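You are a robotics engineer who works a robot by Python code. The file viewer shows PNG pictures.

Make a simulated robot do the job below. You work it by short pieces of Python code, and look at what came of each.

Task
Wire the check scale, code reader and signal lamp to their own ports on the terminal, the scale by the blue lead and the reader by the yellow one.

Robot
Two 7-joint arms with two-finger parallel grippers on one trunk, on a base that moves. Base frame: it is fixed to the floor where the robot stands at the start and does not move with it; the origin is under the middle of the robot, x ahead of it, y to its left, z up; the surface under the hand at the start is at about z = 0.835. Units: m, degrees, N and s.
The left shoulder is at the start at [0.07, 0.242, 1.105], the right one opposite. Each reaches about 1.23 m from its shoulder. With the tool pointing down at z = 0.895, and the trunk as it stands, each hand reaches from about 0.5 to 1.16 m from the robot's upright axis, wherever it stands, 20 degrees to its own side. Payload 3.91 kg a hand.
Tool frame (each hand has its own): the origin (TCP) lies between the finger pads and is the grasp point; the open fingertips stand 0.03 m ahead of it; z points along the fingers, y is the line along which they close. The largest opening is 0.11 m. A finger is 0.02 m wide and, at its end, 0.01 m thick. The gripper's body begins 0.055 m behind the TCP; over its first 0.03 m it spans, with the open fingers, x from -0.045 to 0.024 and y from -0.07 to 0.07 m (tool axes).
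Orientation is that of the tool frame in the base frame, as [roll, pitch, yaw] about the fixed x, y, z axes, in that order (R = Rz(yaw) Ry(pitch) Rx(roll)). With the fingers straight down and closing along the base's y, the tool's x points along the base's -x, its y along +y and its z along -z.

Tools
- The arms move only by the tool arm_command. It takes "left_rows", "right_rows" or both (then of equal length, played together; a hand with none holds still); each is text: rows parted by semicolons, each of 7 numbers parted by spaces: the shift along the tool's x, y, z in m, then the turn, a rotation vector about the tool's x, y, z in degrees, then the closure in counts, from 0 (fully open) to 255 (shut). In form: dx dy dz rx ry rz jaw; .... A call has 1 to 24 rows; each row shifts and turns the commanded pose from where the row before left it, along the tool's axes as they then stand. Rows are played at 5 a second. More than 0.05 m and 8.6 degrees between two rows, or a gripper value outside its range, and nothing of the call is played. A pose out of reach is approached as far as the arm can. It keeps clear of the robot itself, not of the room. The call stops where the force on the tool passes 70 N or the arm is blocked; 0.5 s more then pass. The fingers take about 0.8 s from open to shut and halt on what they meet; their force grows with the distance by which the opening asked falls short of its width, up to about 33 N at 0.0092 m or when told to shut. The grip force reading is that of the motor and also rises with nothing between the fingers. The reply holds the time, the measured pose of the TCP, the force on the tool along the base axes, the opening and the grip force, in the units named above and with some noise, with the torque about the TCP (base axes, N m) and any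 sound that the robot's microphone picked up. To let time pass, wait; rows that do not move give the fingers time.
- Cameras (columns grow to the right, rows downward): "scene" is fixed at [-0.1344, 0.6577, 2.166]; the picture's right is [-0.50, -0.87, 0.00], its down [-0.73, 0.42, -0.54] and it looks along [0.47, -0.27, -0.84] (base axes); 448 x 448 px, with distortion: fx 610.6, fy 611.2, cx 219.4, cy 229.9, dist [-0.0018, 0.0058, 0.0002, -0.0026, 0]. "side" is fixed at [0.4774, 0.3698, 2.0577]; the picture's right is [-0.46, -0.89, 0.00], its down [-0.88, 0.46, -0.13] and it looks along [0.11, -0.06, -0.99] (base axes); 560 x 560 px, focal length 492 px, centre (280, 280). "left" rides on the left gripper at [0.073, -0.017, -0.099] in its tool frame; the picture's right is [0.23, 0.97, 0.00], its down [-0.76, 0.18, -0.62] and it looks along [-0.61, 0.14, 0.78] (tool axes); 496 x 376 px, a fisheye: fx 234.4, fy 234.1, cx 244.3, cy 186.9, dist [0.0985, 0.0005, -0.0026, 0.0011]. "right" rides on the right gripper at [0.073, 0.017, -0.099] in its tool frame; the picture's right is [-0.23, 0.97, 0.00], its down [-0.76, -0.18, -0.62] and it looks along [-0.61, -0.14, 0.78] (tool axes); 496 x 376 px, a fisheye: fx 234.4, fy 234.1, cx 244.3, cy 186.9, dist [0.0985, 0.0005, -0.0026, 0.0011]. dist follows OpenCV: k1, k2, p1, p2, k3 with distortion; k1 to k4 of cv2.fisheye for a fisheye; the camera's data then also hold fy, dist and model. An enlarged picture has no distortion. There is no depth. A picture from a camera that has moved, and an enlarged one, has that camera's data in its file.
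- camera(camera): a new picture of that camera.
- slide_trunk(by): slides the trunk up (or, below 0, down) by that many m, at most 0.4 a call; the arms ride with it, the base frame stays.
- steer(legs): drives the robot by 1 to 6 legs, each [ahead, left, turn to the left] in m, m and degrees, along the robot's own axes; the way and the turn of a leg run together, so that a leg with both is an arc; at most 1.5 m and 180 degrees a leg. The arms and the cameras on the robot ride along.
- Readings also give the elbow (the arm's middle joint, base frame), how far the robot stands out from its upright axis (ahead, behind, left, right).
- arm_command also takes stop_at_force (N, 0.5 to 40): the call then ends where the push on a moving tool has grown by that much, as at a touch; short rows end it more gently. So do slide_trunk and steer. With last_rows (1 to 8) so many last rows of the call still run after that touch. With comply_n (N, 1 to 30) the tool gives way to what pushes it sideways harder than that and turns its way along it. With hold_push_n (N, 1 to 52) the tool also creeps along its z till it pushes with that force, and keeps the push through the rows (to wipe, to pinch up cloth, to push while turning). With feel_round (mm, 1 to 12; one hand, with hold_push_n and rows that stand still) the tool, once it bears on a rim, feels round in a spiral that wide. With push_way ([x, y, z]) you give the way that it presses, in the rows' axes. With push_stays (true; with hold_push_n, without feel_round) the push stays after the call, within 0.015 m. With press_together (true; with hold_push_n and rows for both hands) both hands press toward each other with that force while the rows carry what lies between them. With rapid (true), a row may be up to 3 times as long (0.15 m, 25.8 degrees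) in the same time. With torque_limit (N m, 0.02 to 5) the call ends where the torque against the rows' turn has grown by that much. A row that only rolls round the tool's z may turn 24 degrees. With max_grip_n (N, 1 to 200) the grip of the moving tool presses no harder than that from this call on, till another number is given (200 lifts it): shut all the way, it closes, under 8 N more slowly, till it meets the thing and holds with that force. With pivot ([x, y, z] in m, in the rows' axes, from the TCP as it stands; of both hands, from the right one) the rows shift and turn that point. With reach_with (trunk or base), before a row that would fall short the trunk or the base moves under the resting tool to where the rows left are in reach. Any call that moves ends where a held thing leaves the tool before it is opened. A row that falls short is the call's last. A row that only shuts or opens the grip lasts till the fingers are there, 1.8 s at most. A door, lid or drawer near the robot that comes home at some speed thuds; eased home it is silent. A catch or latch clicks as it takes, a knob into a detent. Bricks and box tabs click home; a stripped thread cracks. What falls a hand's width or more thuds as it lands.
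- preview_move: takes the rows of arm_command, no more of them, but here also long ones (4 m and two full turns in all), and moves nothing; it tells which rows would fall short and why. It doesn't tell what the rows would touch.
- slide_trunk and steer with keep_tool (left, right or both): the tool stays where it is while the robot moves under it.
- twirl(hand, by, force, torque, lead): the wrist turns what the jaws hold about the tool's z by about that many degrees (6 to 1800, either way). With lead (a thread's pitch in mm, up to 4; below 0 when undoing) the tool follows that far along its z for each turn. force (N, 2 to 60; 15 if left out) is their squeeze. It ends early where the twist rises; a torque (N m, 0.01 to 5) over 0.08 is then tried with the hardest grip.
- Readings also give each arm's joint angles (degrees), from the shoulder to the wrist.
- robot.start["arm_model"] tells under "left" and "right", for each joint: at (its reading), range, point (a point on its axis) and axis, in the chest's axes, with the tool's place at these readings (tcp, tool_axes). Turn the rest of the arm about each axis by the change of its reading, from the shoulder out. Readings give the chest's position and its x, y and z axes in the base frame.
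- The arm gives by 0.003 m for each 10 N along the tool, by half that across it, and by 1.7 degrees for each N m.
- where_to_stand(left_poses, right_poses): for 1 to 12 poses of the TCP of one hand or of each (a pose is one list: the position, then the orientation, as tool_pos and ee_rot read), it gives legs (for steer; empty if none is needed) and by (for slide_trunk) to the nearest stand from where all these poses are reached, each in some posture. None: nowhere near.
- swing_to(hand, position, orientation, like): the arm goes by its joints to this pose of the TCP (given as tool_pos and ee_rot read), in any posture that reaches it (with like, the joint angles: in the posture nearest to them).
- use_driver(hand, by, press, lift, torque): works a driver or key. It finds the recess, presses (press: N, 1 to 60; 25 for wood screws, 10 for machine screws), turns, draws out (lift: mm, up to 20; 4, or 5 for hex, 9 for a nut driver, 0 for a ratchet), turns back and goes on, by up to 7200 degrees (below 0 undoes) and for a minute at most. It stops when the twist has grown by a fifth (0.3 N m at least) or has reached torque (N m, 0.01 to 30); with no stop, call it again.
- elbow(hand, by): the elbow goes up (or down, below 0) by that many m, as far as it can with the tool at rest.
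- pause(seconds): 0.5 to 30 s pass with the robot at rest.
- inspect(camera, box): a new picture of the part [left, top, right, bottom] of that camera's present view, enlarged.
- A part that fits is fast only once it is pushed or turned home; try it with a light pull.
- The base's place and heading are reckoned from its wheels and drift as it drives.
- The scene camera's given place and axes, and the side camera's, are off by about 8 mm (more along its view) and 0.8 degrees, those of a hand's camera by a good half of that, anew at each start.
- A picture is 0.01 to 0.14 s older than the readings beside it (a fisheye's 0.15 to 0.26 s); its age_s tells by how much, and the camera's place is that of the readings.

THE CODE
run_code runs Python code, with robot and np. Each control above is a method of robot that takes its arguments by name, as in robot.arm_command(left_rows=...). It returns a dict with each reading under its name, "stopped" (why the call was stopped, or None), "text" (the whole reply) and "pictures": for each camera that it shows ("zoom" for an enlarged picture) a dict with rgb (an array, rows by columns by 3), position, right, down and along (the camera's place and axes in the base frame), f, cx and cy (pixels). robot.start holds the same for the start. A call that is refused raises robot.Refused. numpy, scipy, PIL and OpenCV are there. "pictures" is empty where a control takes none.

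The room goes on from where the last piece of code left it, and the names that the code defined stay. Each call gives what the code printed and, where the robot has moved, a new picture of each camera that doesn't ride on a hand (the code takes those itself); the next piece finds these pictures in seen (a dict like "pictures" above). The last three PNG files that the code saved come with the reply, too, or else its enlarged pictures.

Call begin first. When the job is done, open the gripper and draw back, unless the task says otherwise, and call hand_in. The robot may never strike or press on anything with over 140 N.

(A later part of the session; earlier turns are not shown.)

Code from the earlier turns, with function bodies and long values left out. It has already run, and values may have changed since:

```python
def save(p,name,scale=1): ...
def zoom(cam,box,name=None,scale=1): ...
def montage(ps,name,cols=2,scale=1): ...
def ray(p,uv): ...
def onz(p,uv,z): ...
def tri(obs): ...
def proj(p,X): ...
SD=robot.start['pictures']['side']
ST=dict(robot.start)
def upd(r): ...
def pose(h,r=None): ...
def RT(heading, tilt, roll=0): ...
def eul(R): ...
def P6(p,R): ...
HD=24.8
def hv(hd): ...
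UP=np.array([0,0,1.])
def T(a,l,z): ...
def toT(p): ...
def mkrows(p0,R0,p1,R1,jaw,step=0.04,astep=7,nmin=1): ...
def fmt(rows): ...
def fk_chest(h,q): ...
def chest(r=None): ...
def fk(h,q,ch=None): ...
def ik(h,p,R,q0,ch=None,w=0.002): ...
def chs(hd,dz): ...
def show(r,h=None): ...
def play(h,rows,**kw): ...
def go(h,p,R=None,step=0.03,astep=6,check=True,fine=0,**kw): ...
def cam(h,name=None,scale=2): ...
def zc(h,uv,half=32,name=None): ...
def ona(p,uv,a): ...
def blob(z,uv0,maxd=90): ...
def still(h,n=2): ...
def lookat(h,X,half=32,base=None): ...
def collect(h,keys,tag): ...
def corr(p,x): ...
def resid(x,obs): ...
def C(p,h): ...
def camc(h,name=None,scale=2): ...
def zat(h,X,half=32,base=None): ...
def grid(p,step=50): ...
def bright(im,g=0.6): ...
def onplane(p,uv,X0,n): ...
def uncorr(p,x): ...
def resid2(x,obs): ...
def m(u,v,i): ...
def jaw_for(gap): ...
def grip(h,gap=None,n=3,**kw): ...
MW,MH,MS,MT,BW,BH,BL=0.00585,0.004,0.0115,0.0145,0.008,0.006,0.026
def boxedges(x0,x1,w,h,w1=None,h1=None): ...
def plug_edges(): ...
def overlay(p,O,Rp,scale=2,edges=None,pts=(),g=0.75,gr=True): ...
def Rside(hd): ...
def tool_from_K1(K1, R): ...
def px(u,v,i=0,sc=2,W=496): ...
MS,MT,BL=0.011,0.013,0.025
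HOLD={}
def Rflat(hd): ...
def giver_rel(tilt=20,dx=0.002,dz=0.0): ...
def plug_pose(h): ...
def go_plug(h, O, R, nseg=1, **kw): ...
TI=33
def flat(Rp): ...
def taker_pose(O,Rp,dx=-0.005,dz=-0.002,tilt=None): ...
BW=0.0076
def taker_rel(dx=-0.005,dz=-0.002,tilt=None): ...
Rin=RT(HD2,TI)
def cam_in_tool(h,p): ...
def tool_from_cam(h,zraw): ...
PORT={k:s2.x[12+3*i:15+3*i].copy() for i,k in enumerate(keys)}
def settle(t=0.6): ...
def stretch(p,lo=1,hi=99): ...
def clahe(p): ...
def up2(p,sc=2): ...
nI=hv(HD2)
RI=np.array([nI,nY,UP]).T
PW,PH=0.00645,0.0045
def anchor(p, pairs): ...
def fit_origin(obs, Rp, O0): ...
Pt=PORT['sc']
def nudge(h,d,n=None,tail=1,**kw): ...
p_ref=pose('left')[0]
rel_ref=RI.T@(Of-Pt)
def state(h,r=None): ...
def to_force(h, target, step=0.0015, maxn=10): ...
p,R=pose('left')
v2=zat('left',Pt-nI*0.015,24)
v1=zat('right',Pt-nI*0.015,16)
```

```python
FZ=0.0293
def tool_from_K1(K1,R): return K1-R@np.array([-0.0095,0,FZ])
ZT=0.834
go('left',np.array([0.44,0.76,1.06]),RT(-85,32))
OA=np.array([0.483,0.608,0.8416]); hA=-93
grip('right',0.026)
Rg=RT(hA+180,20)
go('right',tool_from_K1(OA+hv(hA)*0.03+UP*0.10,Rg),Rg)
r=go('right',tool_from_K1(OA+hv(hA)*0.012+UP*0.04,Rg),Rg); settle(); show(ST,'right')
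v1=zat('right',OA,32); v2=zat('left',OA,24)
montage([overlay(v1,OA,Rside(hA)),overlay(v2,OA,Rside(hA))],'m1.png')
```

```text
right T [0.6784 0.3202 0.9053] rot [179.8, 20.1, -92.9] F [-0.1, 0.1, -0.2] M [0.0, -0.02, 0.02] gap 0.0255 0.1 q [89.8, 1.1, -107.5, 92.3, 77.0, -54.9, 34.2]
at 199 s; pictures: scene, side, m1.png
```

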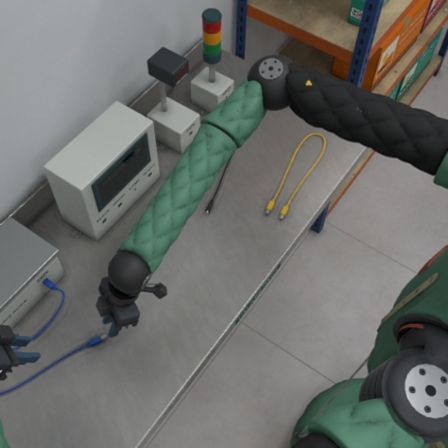

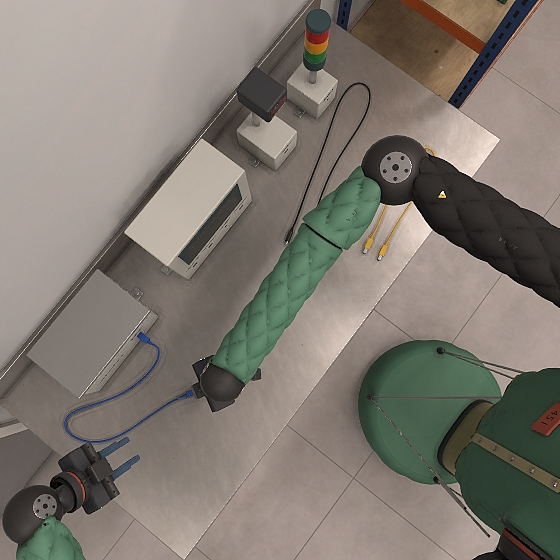

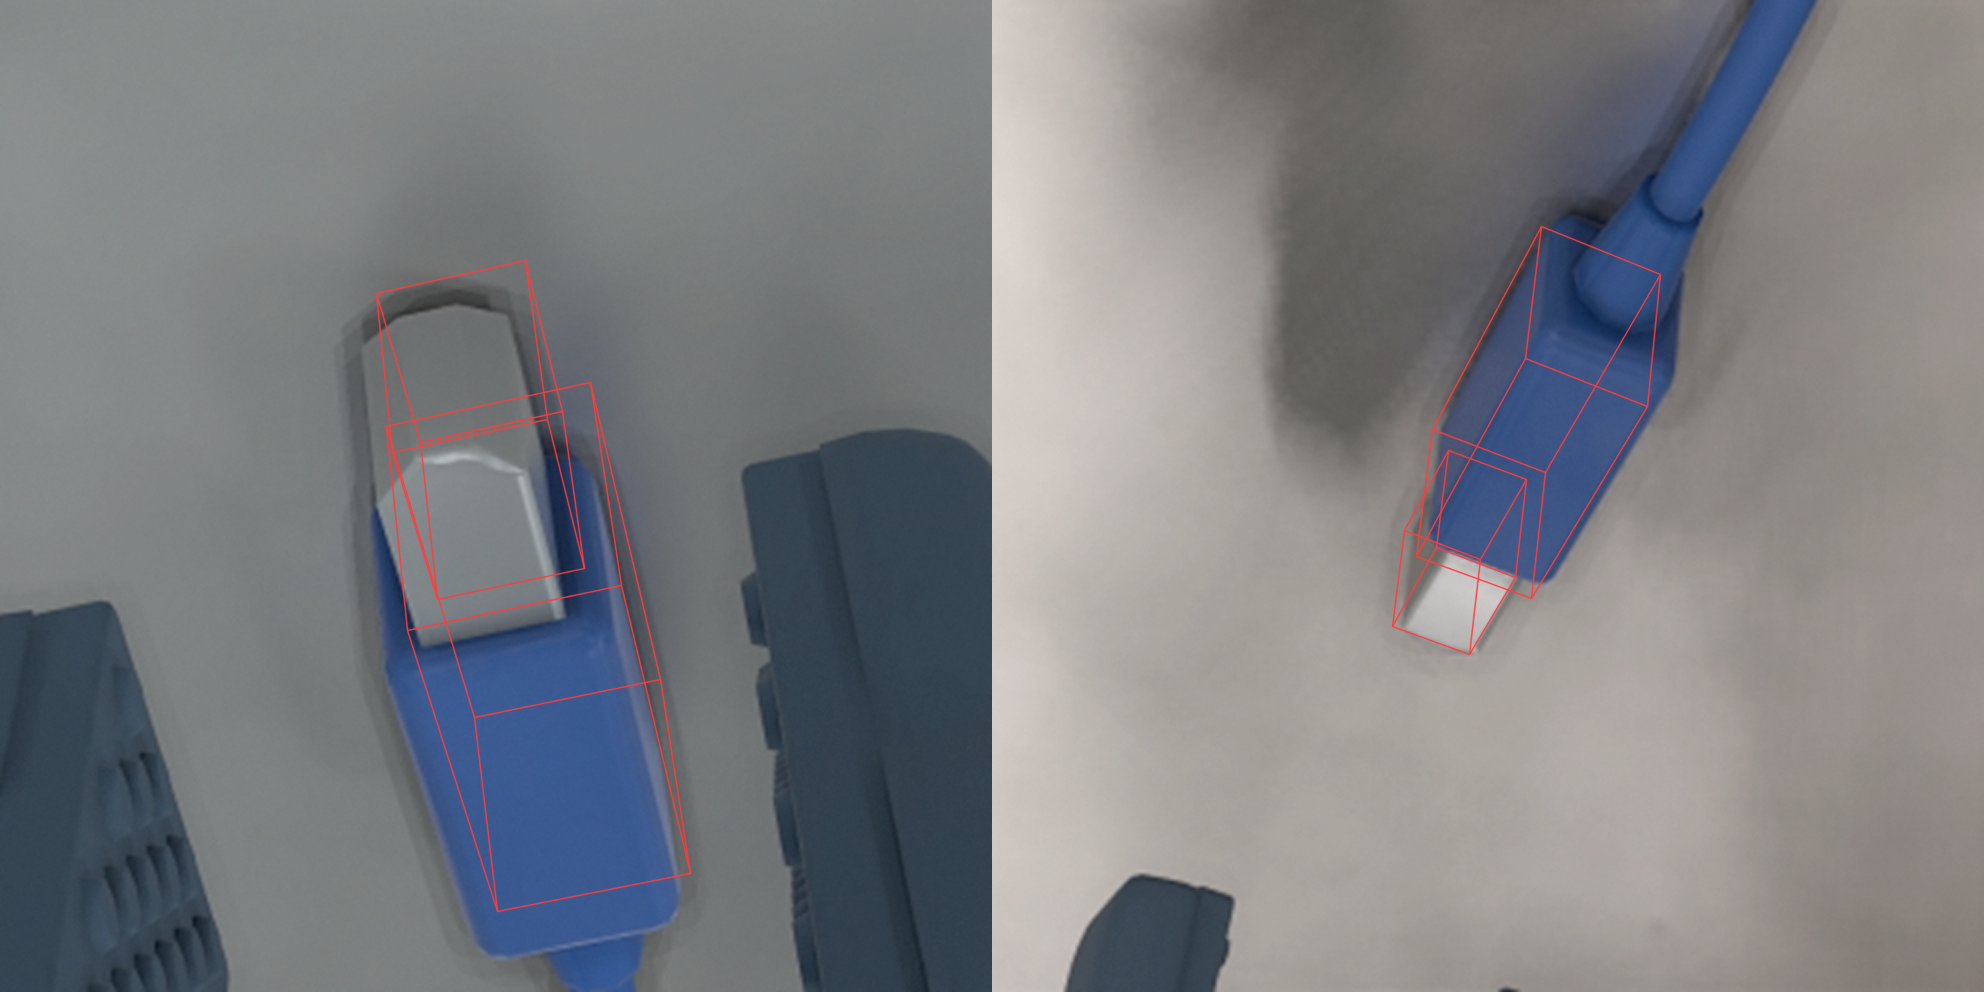

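```python
def edge_pose(v,mb,ms,bb):
    zt=ZT+BW+MW
    mbp=np.mean([onz(v,px(*u),zt) for u in mb],0); msp=np.mean([onz(v,px(*u),zt) for u in ms],0); bbp=np.mean([onz(v,px(*u),ZT+2*BW) for u in bb],0)
    d=msp-bbp; hd=np.degrees(np.arctan2(d[1],d[0])); O=mbp.copy(); O[2]=ZT+BW
    print('O',O,'hd',hd,'nose',np.linalg.norm(msp-mbp),'width',np.linalg.norm(onz(v,px(*mb[0]),zt)-onz(v,px(*mb[1]),zt)))
    return O,hd
def pick_nose(h,O,hd):
    Rg=RT(hd+180,20)
    K=O+hv(hd)*0.0025; K[2]=ZT+0.0065
    go(h,tool_from_K1(K+UP*0.02,Rg),Rg,fine=1)
    go(h,tool_from_K1(K+UP*0.005,Rg),Rg,fine=2)
    r=go(h,tool_from_K1(K-UP*0.003,Rg),Rg,step=0.001,stop_at_force=3)
    p,R=pose(h); print('K1',p+R@np.array([-0.0095,0,FZ]),'want',K,'K2',p+R@np.array([0.0095,0,FZ]))
    tgt=tool_from_K1(K,Rg); tgt[2]=p[2]+0.001
    go(h,tgt,Rg,fine=1)
    grip(h,0.014,3); r=grip(h,None,5); show(r,h)
    p,R=pose(h)
    HOLD[h]=(R.T@(O-p),R.T@Rside(hd)); HOLD[h][0][1]=0
    go(h,p+UP*0.03,Rg,step=0.01); settle(); show(ST,h)
OA,hA=edge_pose(v1,[(421,647),(564,617)],[(378,506),(528,472)],[(481,962),(683,922)])
pick_nose('right',OA,hA)
O,Rp=plug_pose('right')
v1=zat('right',O,40); v2=zat('left',O,24)
montage([overlay(v1,O,Rp),overlay(v2,O,Rp)],'m1.png',scale=0.7)
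```

```text
O [0.4848 0.6113 0.8416] hd -92.87934443579809 nose 0.011021069786096026 width 0.007928190849785806
STOPPED stopped in row 6 (right hand): the force on the tool changed by as much as was asked; the commanded pose now lies on the row's line, as far along as the tool got
K1 [0.4866 0.6088 0.8432] want [0.4847 0.6088 0.8405] K2 [0.4857 0.591  0.8367]
right T [0.6875 0.3333 0.8664] rot [-179.6, 19.7, -92.7] F [0.4, -0.6, 0.6] M [0.07, -0.01, 0.0] gap 0.0066 32.7 q [87.9, -1.0, -109.1, 88.4, 76.0, -53.6, 33.3]
right T [0.6864 0.3326 0.896 ] rot [179.8, 19.9, -93.0] F [0.1, 0.6, 0.0] M [0.04, 0.03, 0.01] gap 0.0066 33.6 q [89.1, -0.3, -107.3, 89.6, 77.6, -55.1, 32.8]
at 209 s; pictures: scene, side, m1.png
```

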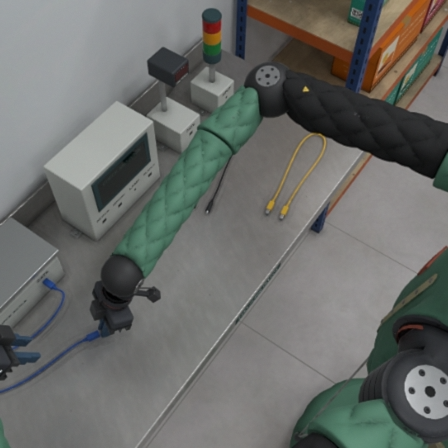

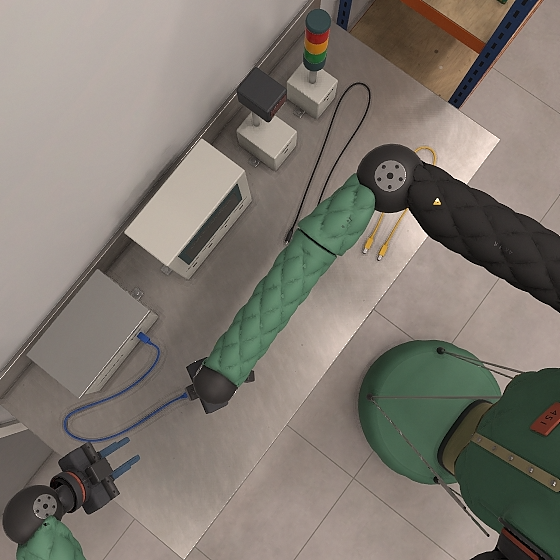

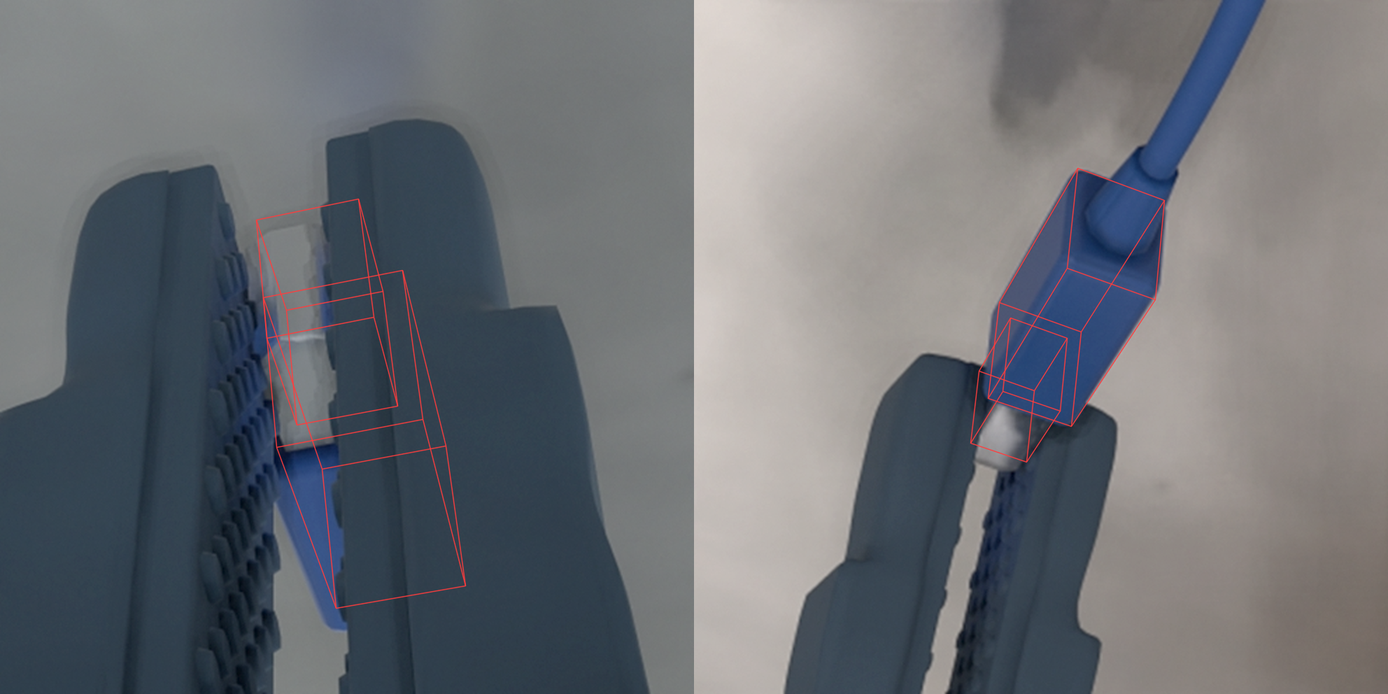

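```python
o,Rr=HOLD['right']; HOLD['right']=(o+Rr@np.array([0,0.0018,0]),Rr)
O,_=plug_pose('right')
go_plug('right',np.array([O[0]+0.01,O[1],0.95]),RT(100,20))
r=go_plug('right',T(0.72,0.29,0.955),RT(115,20,-90)); settle()
def taker_pose(O,Rp,dx=-0.0055,dz=-0.002,tilt=None):
    R=Rp@RT(0,tilt or TI); K=O+Rp@np.array([dx,0,dz]); return tool_from_K1(K,R),R
def approach(g,t):
    O,Rp=plug_pose(g); Rp=flat(Rp)
    pt,Rt=taker_pose(O,Rp)
    grip(t,0.036)
    go(t,pt-Rt[:,2]*0.08,Rt)
    go(t,pt-Rt[:,2]*0.03,Rt,fine=1); settle(); show(ST)
    O,Rp=plug_pose(g); Rp=flat(Rp)
    vt=zat(t,O-Rp[:,0]*0.012,32); vg=zat(g,O,50)
    montage([overlay(vt,O,Rp),overlay(vg,O,Rp)],'m1.png')
    uv=proj(SD,O); save(zc('side',uv,30),'z.png')
    return vt,vg,O,Rp
vt,vg,O,Rp=approach('right','left')
```

```text
left T [0.7204 0.3356 0.9956] rot [179.8, 33.2, 115.0] F [-0.5, 0.4, -0.2] M [0.0, 0.02, 0.04] gap 0.0362 0.1 q [98.1, 66.9, -109.9, 108.2, 117.7, -57.1, -60.4]
right T [0.6974 0.2698 0.9546] rot [-89.7, 0.1, -45.3] F [0.5, 0.4, -0.5] M [-0.02, 0.02, -0.01] gap 0.0066 33.7 q [94.8, -4.2, -128.5, 105.4, -7.0, -90.5, 38.7]
at 220 s; pictures: scene, side, m1.png, z.png
```

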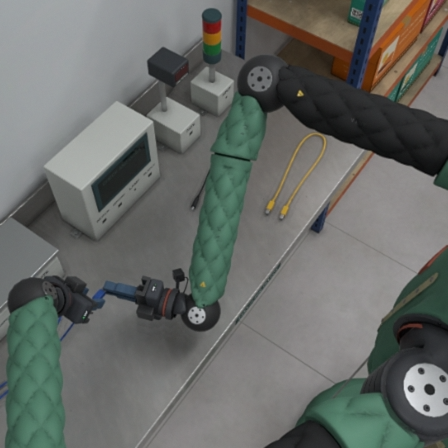

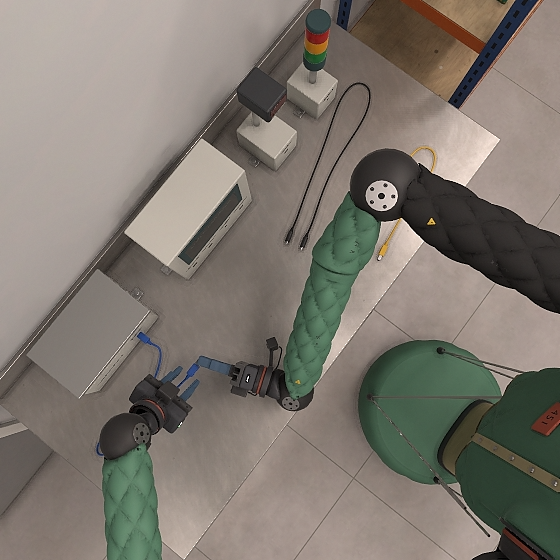

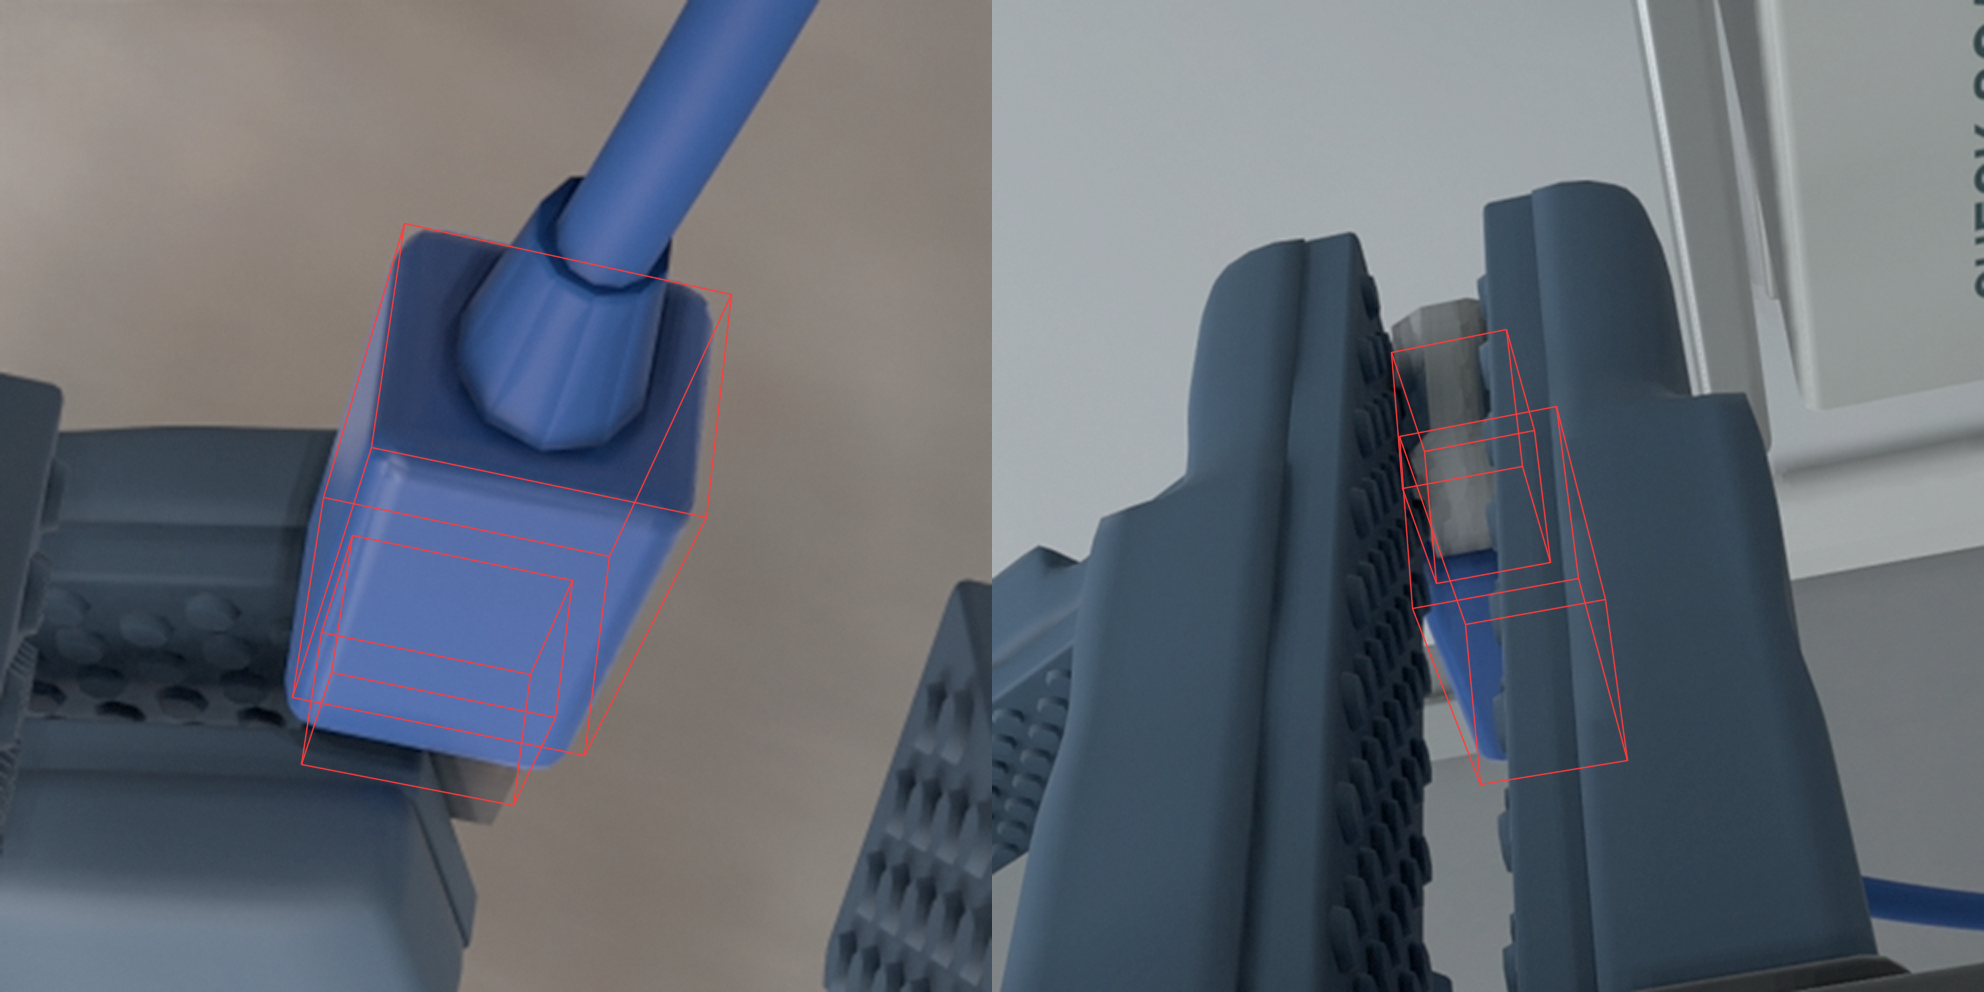

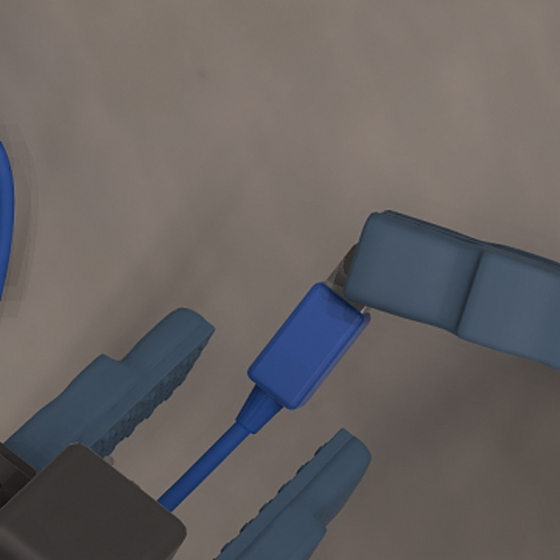

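```python
def take(g,t,off=(0,0,0)):
    O,Rp=plug_pose(g); Rp=flat(Rp); O=O+Rp@np.array(off)
    pt,Rt=taker_pose(O,Rp)
    r=go(t,pt,Rt,step=0.005,stop_at_force=4,fine=1); show(r,t)
    assert not r.get('stopped')
    grip(t,0.022,3)
    r=grip(t,None,5); show(r)
    assert 0.012<r[t+'_finger_gap']<0.016
    grip(g,0.03,4)
    p,R=pose(g); go(g,p-R[:,2]*0.05,R,step=0.015)
    p,R=taker_pose(np.zeros(3),np.eye(3)); HOLD[t]=(R.T@(-p),R.T)
    grip(g,0.11,3); settle()
    O,Rp=plug_pose(t)
    vt=zat(t,O,28); vg=zat(g,O,24)
    montage([overlay(vt,O,Rp),overlay(vg,O,Rp)],'m2.png',scale=0.7)
take('right','left',(0,-0.0005,0.0003))
go('right',T(0.66,0.02,1.02),RT(HD+70,35,-30))
go('right',T(0.765,-0.045,0.94),RT(HD+56,42))
Pt=PORT['tS']+RI@np.array([0.002,-0.002,-0.001])
go_plug('left',T(0.75,0.17,0.94),RT(-20,TI))
go_plug('left',Pt-nI*0.06+UP*0.01,Rin)
go_plug('left',Pt-nI*0.024,Rin,step=0.008); settle(); show(ST)
def look_port(t,g,Pt,sc=1):
    vt=zat(t,Pt-nI*0.008,18); vg=zat(g,Pt-nI*0.010,16)
    montage([up2(clahe(vt)),up2(clahe(vg))],'m1.png',scale=sc)
    return vt,vg
v2,v1=look_port('left','right',Pt)
```

```text
left T [0.7208 0.32   0.9739] rot [-179.8, 32.8, 115.2] F [0.1, 0.2, -0.2] M [-0.01, -0.01, 0.03] gap 0.0362 0.0 q [96.2, 65.4, -110.1, 108.2, 116.3, -55.1, -59.2]
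left T [0.7196 0.3198 0.9734] rot [-179.4, 32.6, 115.5] F [0.8, 1.3, 0.3] M [0.04, -0.05, 0.08] gap 0.0141 33.4 q [96.3, 65.3, -110.1, 108.1, 116.2, -55.5, -58.8]
right T [0.696  0.2702 0.9549] rot [-89.7, 0.0, -45.2] F [-1.9, -1.4, -0.3] M [0.01, 0.01, -0.01] gap 0.0066 32.5 q [94.8, -4.2, -128.5, 105.4, -7.1, -90.6, 38.8]
left T [0.8324 0.1172 0.9026] rot [179.9, 33.4, -155.1] F [0.5, 1.0, 0.5] M [0.02, 0.0, 0.01] gap 0.014 33.1 q [87.1, 38.5, -107.2, 106.4, 46.4, -64.3, 83.4]
right T [ 0.7656 -0.0482  0.9428] rot [179.9, 41.8, -99.2] F [0.0, -0.2, 0.1] M [0.0, -0.01, 0.0] gap 0.11 0.1 q [99.9, 39.4, -121.5, 112.2, 62.5, -24.9, 34.0]
at 241 s; pictures: scene, side, m2.png, m1.png
```

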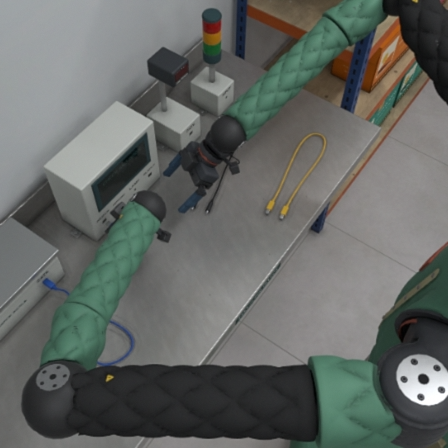

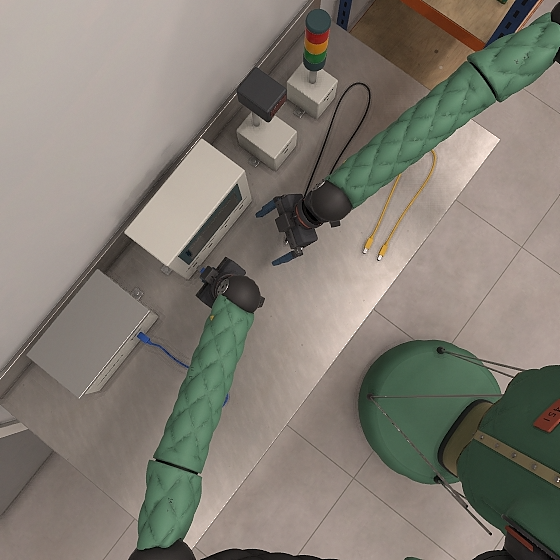

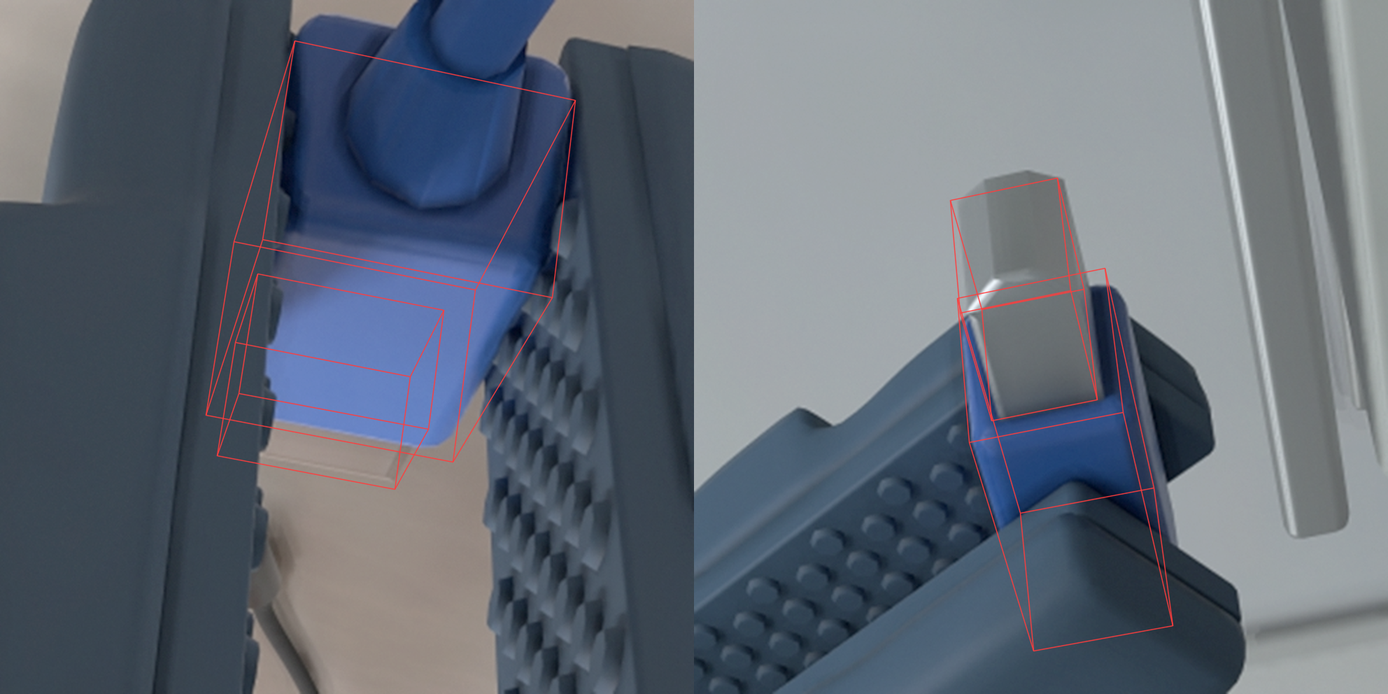

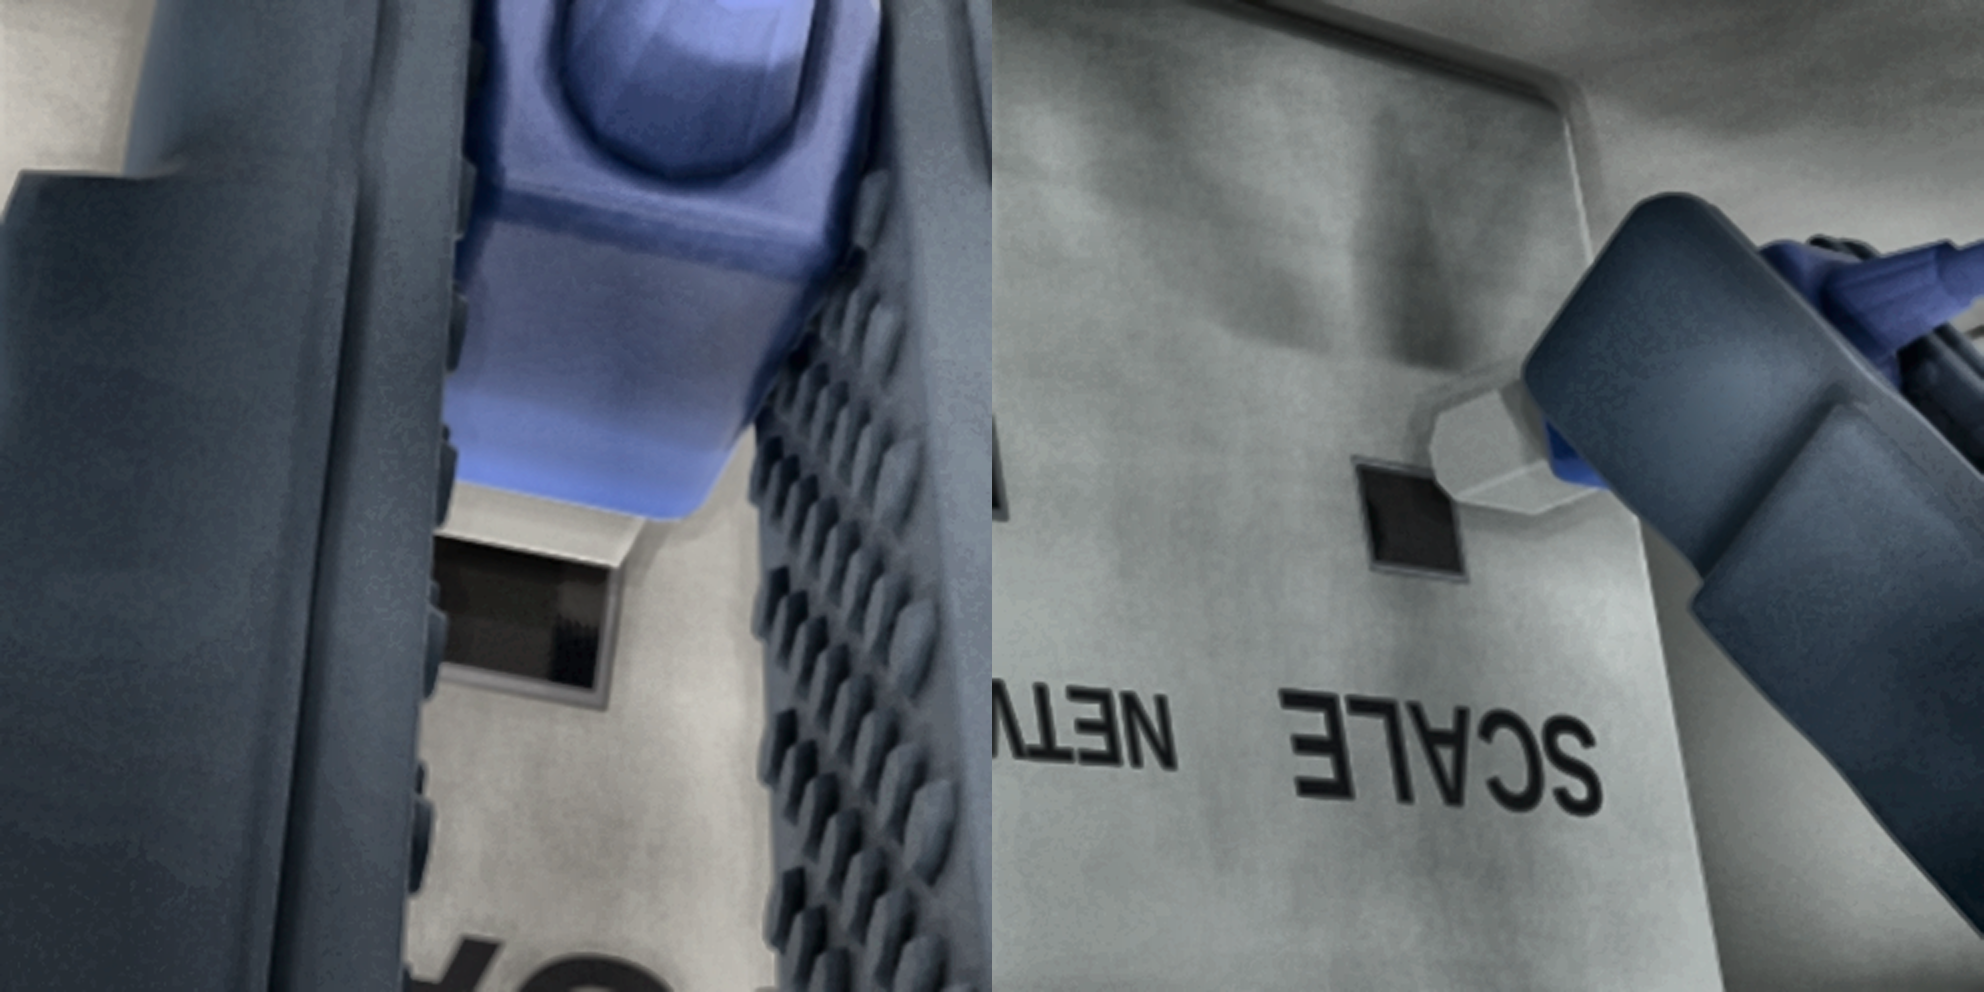

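```python
def measure(t,obsP,obsN):
    # obsP: [(pic,[(model pt, px)])], obsN: [(pic index, model pt, px)]
    global p_ref,rel_ref
    O,Rp=plug_pose(t)
    an=[anchor(p,[(Pt+RI@np.array(m_),uv) for m_,uv in prs]) for p,prs in obsP]
    Of,er=fit_origin([(an[i],m_,uv) for i,m_,uv in obsN],Rp,O)
    rel_ref=RI.T@(Of-Pt); p_ref=pose(t)[0]
    print('rel',(rel_ref*1000).round(2),'err',er.round(2),'nominal',(RI.T@(O-Pt)*1000).round(2))
    return an,Of
def servo(h,rel_t,tol=0.0004,n=5):
    for i in range(n):
        rel=rel_ref+RI.T@(pose(h)[0]-p_ref); d=np.array(rel_t)-rel
        if i>0 and np.abs(d[1:]).max()<tol and abs(d[0])<0.001: break
        nudge(h,RI@d*(1 if i==0 else 0.6),tail=3); state(h)
an,Of=measure('left',[(v2,[((0,PW,PH),px(594,692))]),(v1,[((0,-PW,PH),px(1374,564,1)),((0,PW,PH),px(1461,575,1)),((0,-PW,-PH),px(1358,464,1))])],
  [(0,(MS,MW,MH),px(618,568)),(1,(MS,-MW,MH),px(1456,501,1)),(1,(MS,MW,MH),px(1534,513,1)),(1,(MS,-MW,-MH),px(1440,416,1))])
servo('left',[-0.0155,0,0]); settle(); state('left')
v2,v1=look_port('left','right',Pt)
```

```text
rel [-20.99  -0.55  -2.23] err [0.07 0.12 0.2  0.14] nominal [-22.86  -0.04   1.13]
rel [-15.99  -0.2   -1.03] F [-0.4 -0.5 -0.7] M [-0.03  0.03  0.02] gap 0.014 []
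rel [-15.22   0.76  -1.23] F [ 0.4 -0.3 -0.2] M [0.   0.   0.01] gap 0.014 []
rel [-16.64   0.54   0.17] F [-0.7  0.1 -0.5] M [-0.    0.02 -0.02] gap 0.014 []
rel [-15.38   0.4    0.57] F [ 1.  -0.5 -0.8] M [-0.01  0.02  0.01] gap 0.014 []
rel [-15.14  -0.26   0.07] F [0.5 0.6 0. ] M [ 0.02  0.01 -0.01] gap 0.014 []
rel [-15.14  -0.26   0.07] F [ 1.1 -0.3 -0.3] M [ 0.   -0.02  0.05] gap 0.014 []
at 246 s; pictures: scene, side, m1.png
```

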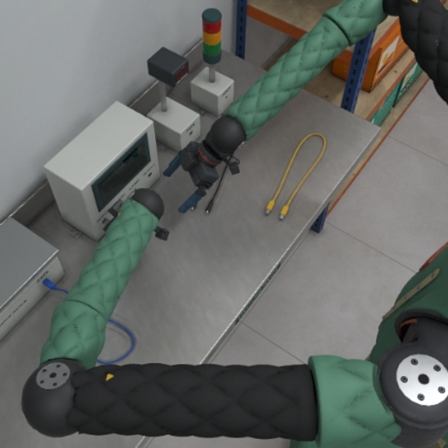

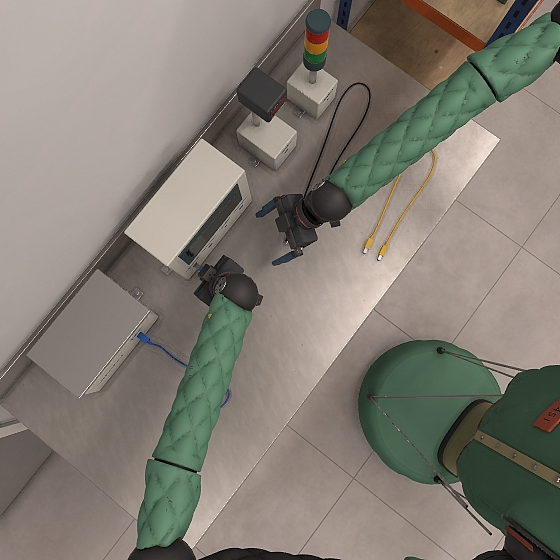

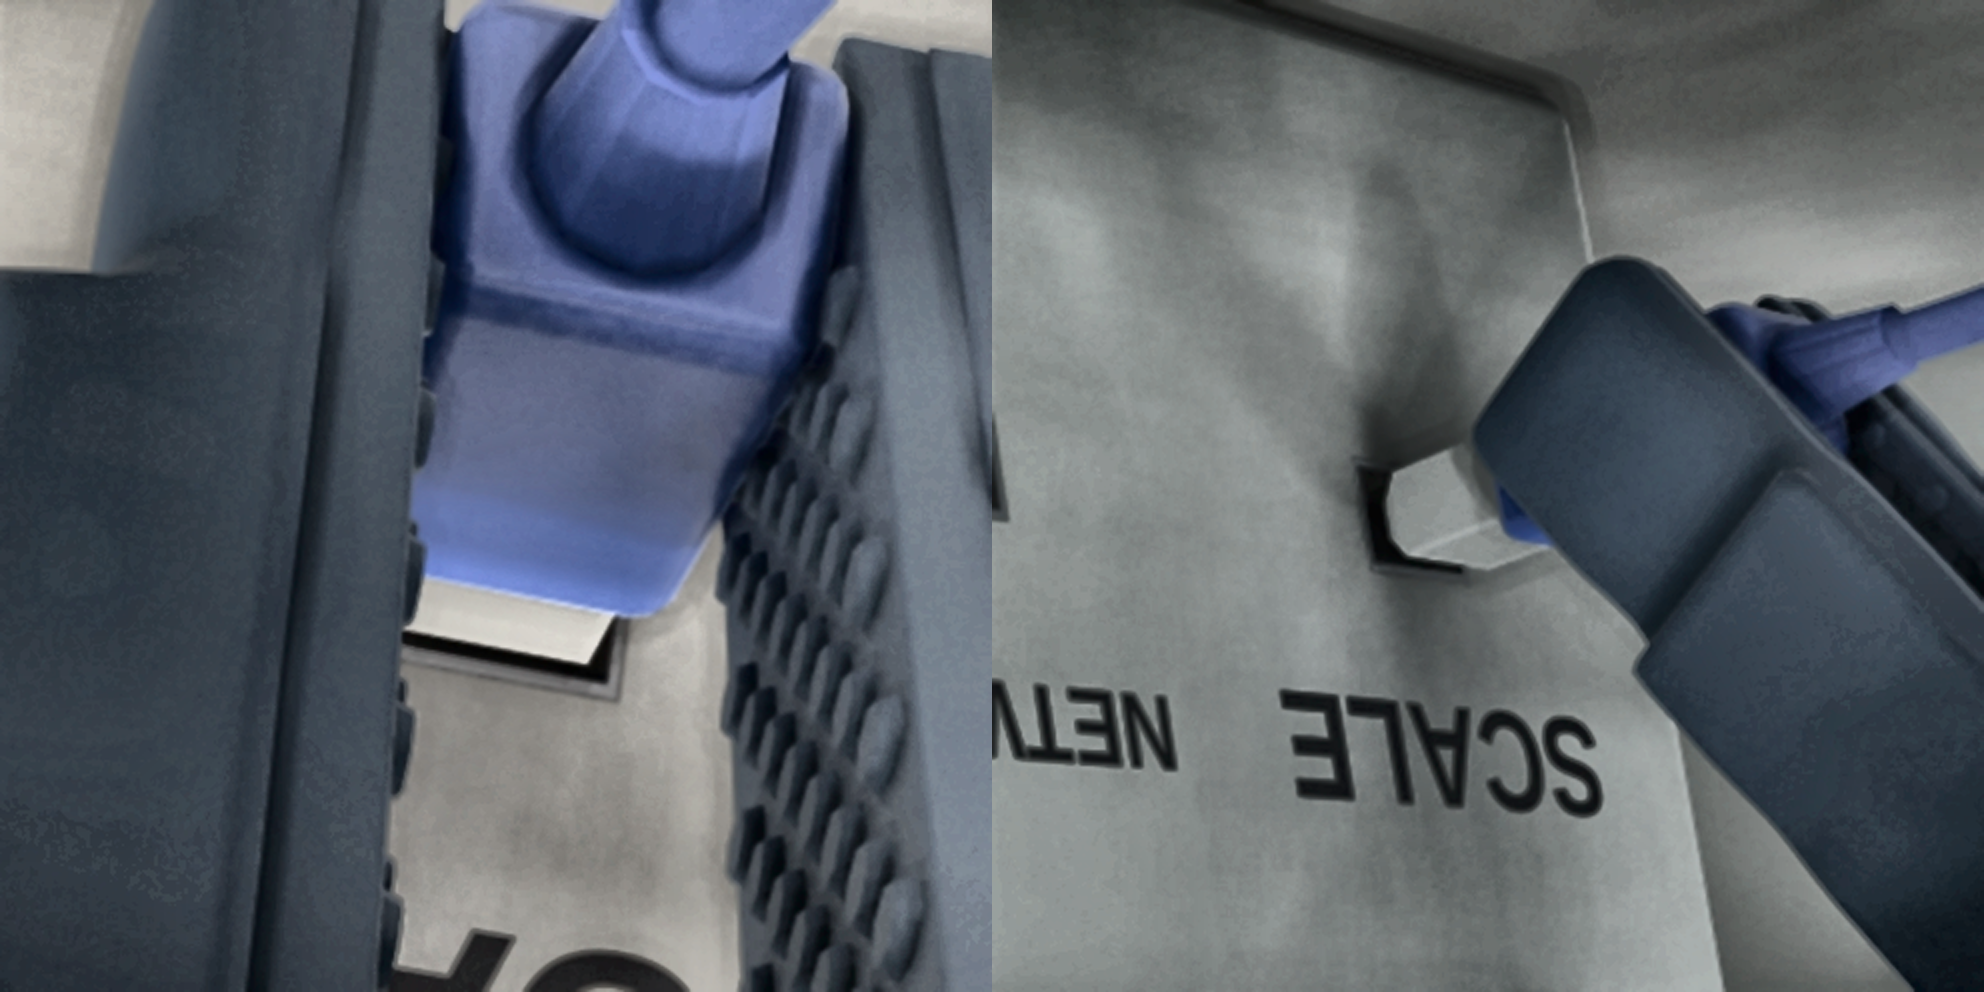

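```python
an,Of=measure('left',[(v2,[((0,PW,PH),px(608,684))]),(v1,[((0,-PW,PH),px(1374,565,1)),((0,-PW,-PH),px(1358,465,1))])],
  [(0,(MS,MW,MH),px(589,665)),(1,(MS,-MW,MH),px(1409,557,1)),(1,(MS,MW,MH),px(1487,569,1)),(1,(MS,-MW,-MH),px(1393,472,1))])
def push_home(h,first=True,fmax=18,maxn=16):
    for i in range(maxn):
        rel=rel_ref+RI.T@(pose(h)[0]-p_ref); F=RI.T@np.array(ST[h+'_contact_force'])
        lat=np.array([0,-rel[1],-rel[2]])*0.4 if rel[0]<-0.010 else np.array([0,*np.clip(F[1:]*0.0001*(np.abs(F[1:])>2),-0.0004,0.0004)])
        r=nudge(h,RI@(np.array([0.002,0,0])+lat),n=2,tail=2,stop_at_force=14); rel,F=state(h)
        if r.get('stopped') or F[0]<-fmax or (rel[0]<-8 and F[0]<-9): break
    return rel,F
if np.abs(rel_ref[1:]).max()<0.0013:
    push_home('left')
v2,v1=look_port('left','right',Pt,0.7)
```

```text
rel [-15.12  -1.09   1.2 ] err [0.03 0.15 0.2  0.06] nominal [-17.01   0.25   3.43]
rel [-13.9   -0.11   1.2 ] F [ 0.  -0.4  0.2] M [0.   0.01 0.  ] gap 0.014 []
rel [-11.17  -0.37   1.1 ] F [-0.1 -0.4 -1. ] M [0.   0.03 0.01] gap 0.014 []
rel [-11.06   0.35  -0.1 ] F [-2.9 -0.   1.6] M [ 0.03 -0.03  0.  ] gap 0.014 []
rel [-10.35  -0.75  -0.5 ] F [-3.6 -0.8  2.2] M [ 0.04  0.01 -0.03] gap 0.014 []
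rel [-6.4  -1.01 -0.5 ] F [-3.2 -1.1  1.9] M [ 0.   -0.01  0.  ] gap 0.014 []
rel [-5.75 -0.32 -0.2 ] F [-5.8  1.9  1.6] M [0.01 0.03 0.05] gap 0.014 []
rel [-5.51 -0.76  1.2 ] F [-8.9  0.5  0.9] M [0.03 0.05 0.  ] gap 0.014 []
rel [-2.43 -0.74 -1.  ] F [-8.1  0.6  2.4] M [-0.01  0.08  0.02] gap 0.014 []
rel [-0.19 -0.67  1.3 ] F [-9.1  1.2  2.5] M [0.02 0.1  0.02] gap 0.014 ['heard: snap']
rel [ 0.25 -0.65  1.5 ] F [-14.7   2.8   3.2] M [ 0.02  0.22 -0.02] gap 0.014 []
rel [ 0.35 -0.69  1.7 ] F [-21.6   2.2   0.6] M [0.04 0.35 0.01] gap 0.014 []
at 257 s; pictures: scene, side, m1.png
```

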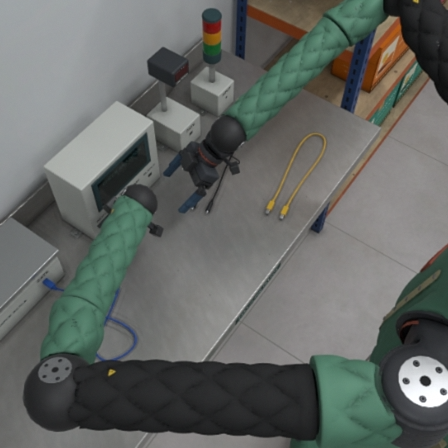

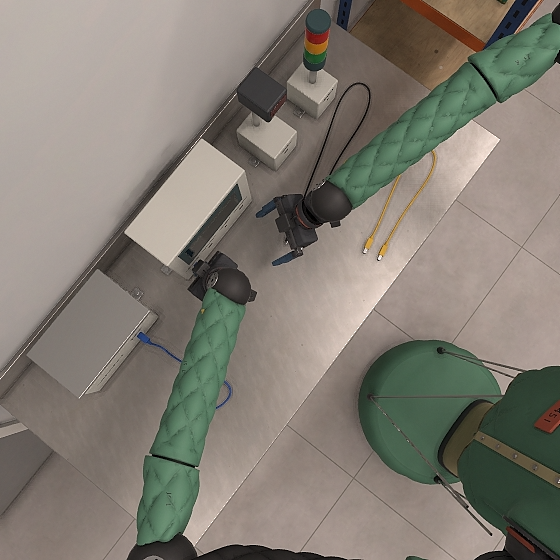

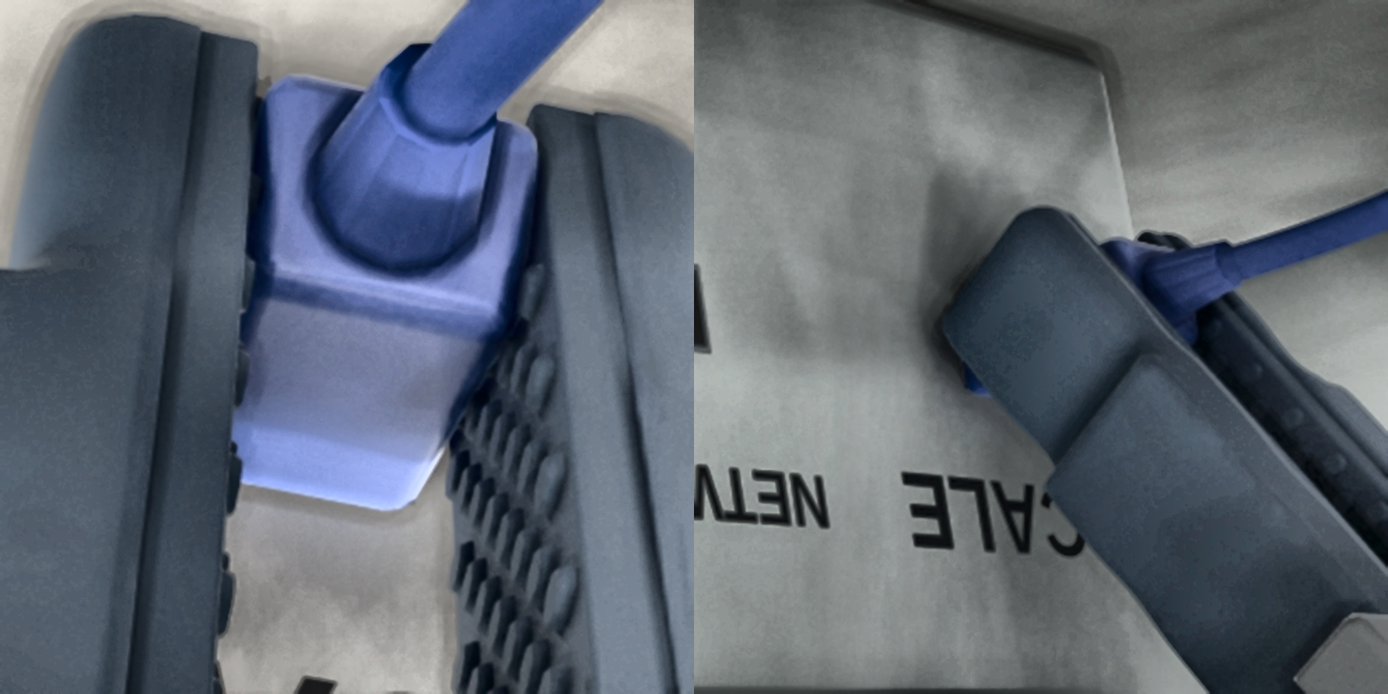

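```python
def finish(h,g,Pt,pull=3):
    to_force(h,pull,maxn=10); to_force(h,-10); to_force(h,-5)
    grip(h,0.028,4); state(h)
    p,R=pose(h); r=go(h,p+UP*0.04-nI*0.02,R,step=0.01,stop_at_force=6)
    if r.get('stopped'): return
    go(h,p+UP*0.09-nI*0.07,R); settle()
    vt=zat(h,Pt-nI*0.015,24); vg=zat(g,Pt-nI*0.015,16)
    montage([up2(clahe(vt)),up2(clahe(vg))],'m1.png',scale=0.7)
finish('left','right',Pt)
```

```text
rel [ 0.39 -0.6   1.6 ] F [-16.8   0.8   1.1] M [-0.02  0.31 -0.01] gap 0.014 []
rel [ 0.25 -0.65  1.4 ] F [-10.3   0.5   2.3] M [ 0.    0.15 -0.01] gap 0.014 []
rel [ 0.16 -0.61  1.3 ] F [-5.8 -0.6  0.5] M [-0.02  0.11 -0.07] gap 0.014 []
rel [ 0.16 -0.61  1.3 ] F [-3.2  0.5  0.8] M [ 0.    0.03 -0.03] gap 0.014 []
rel [ 0.03 -0.66  1.1 ] F [ 1.2 -0.5  2.6] M [ 0.02 -0.03  0.  ] gap 0.014 []
rel [-0.15 -0.58  1.  ] F [ 6.3 -1.   1.2] M [-0.05 -0.14 -0.08] gap 0.014 []
rel [-0.15 -0.58  1.1 ] F [ 2.1 -0.5  2.3] M [-0.05 -0.1  -0.06] gap 0.014 []
rel [-0.11 -0.48  1.1 ] F [-0.9 -1.   1.4] M [-0.01 -0.09 -0.08] gap 0.014 []
rel [ 0.02 -0.43  1.3 ] F [-6.5 -0.7  2.1] M [-0.06  0.07 -0.05] gap 0.014 []
rel [ 0.16 -0.39  1.5 ] F [-10.8  -1.    2.4] M [ 0.02  0.13 -0.05] gap 0.014 []
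rel [ 0.16 -0.39  1.4 ] F [-6.4 -1.2  0.4] M [-0.04  0.05 -0.06] gap 0.014 []
rel [ 0.07 -0.34  1.3 ] F [-2.4 -1.6  0.2] M [-0.01  0.05 -0.06] gap 0.014 []
rel [ 0.64 -0.28  0.6 ] F [ 0.6 -0.6 -0.6] M [-0.02  0.01  0.  ] gap 0.0278 []
at 271 s; pictures: scene, side, m1.png
```

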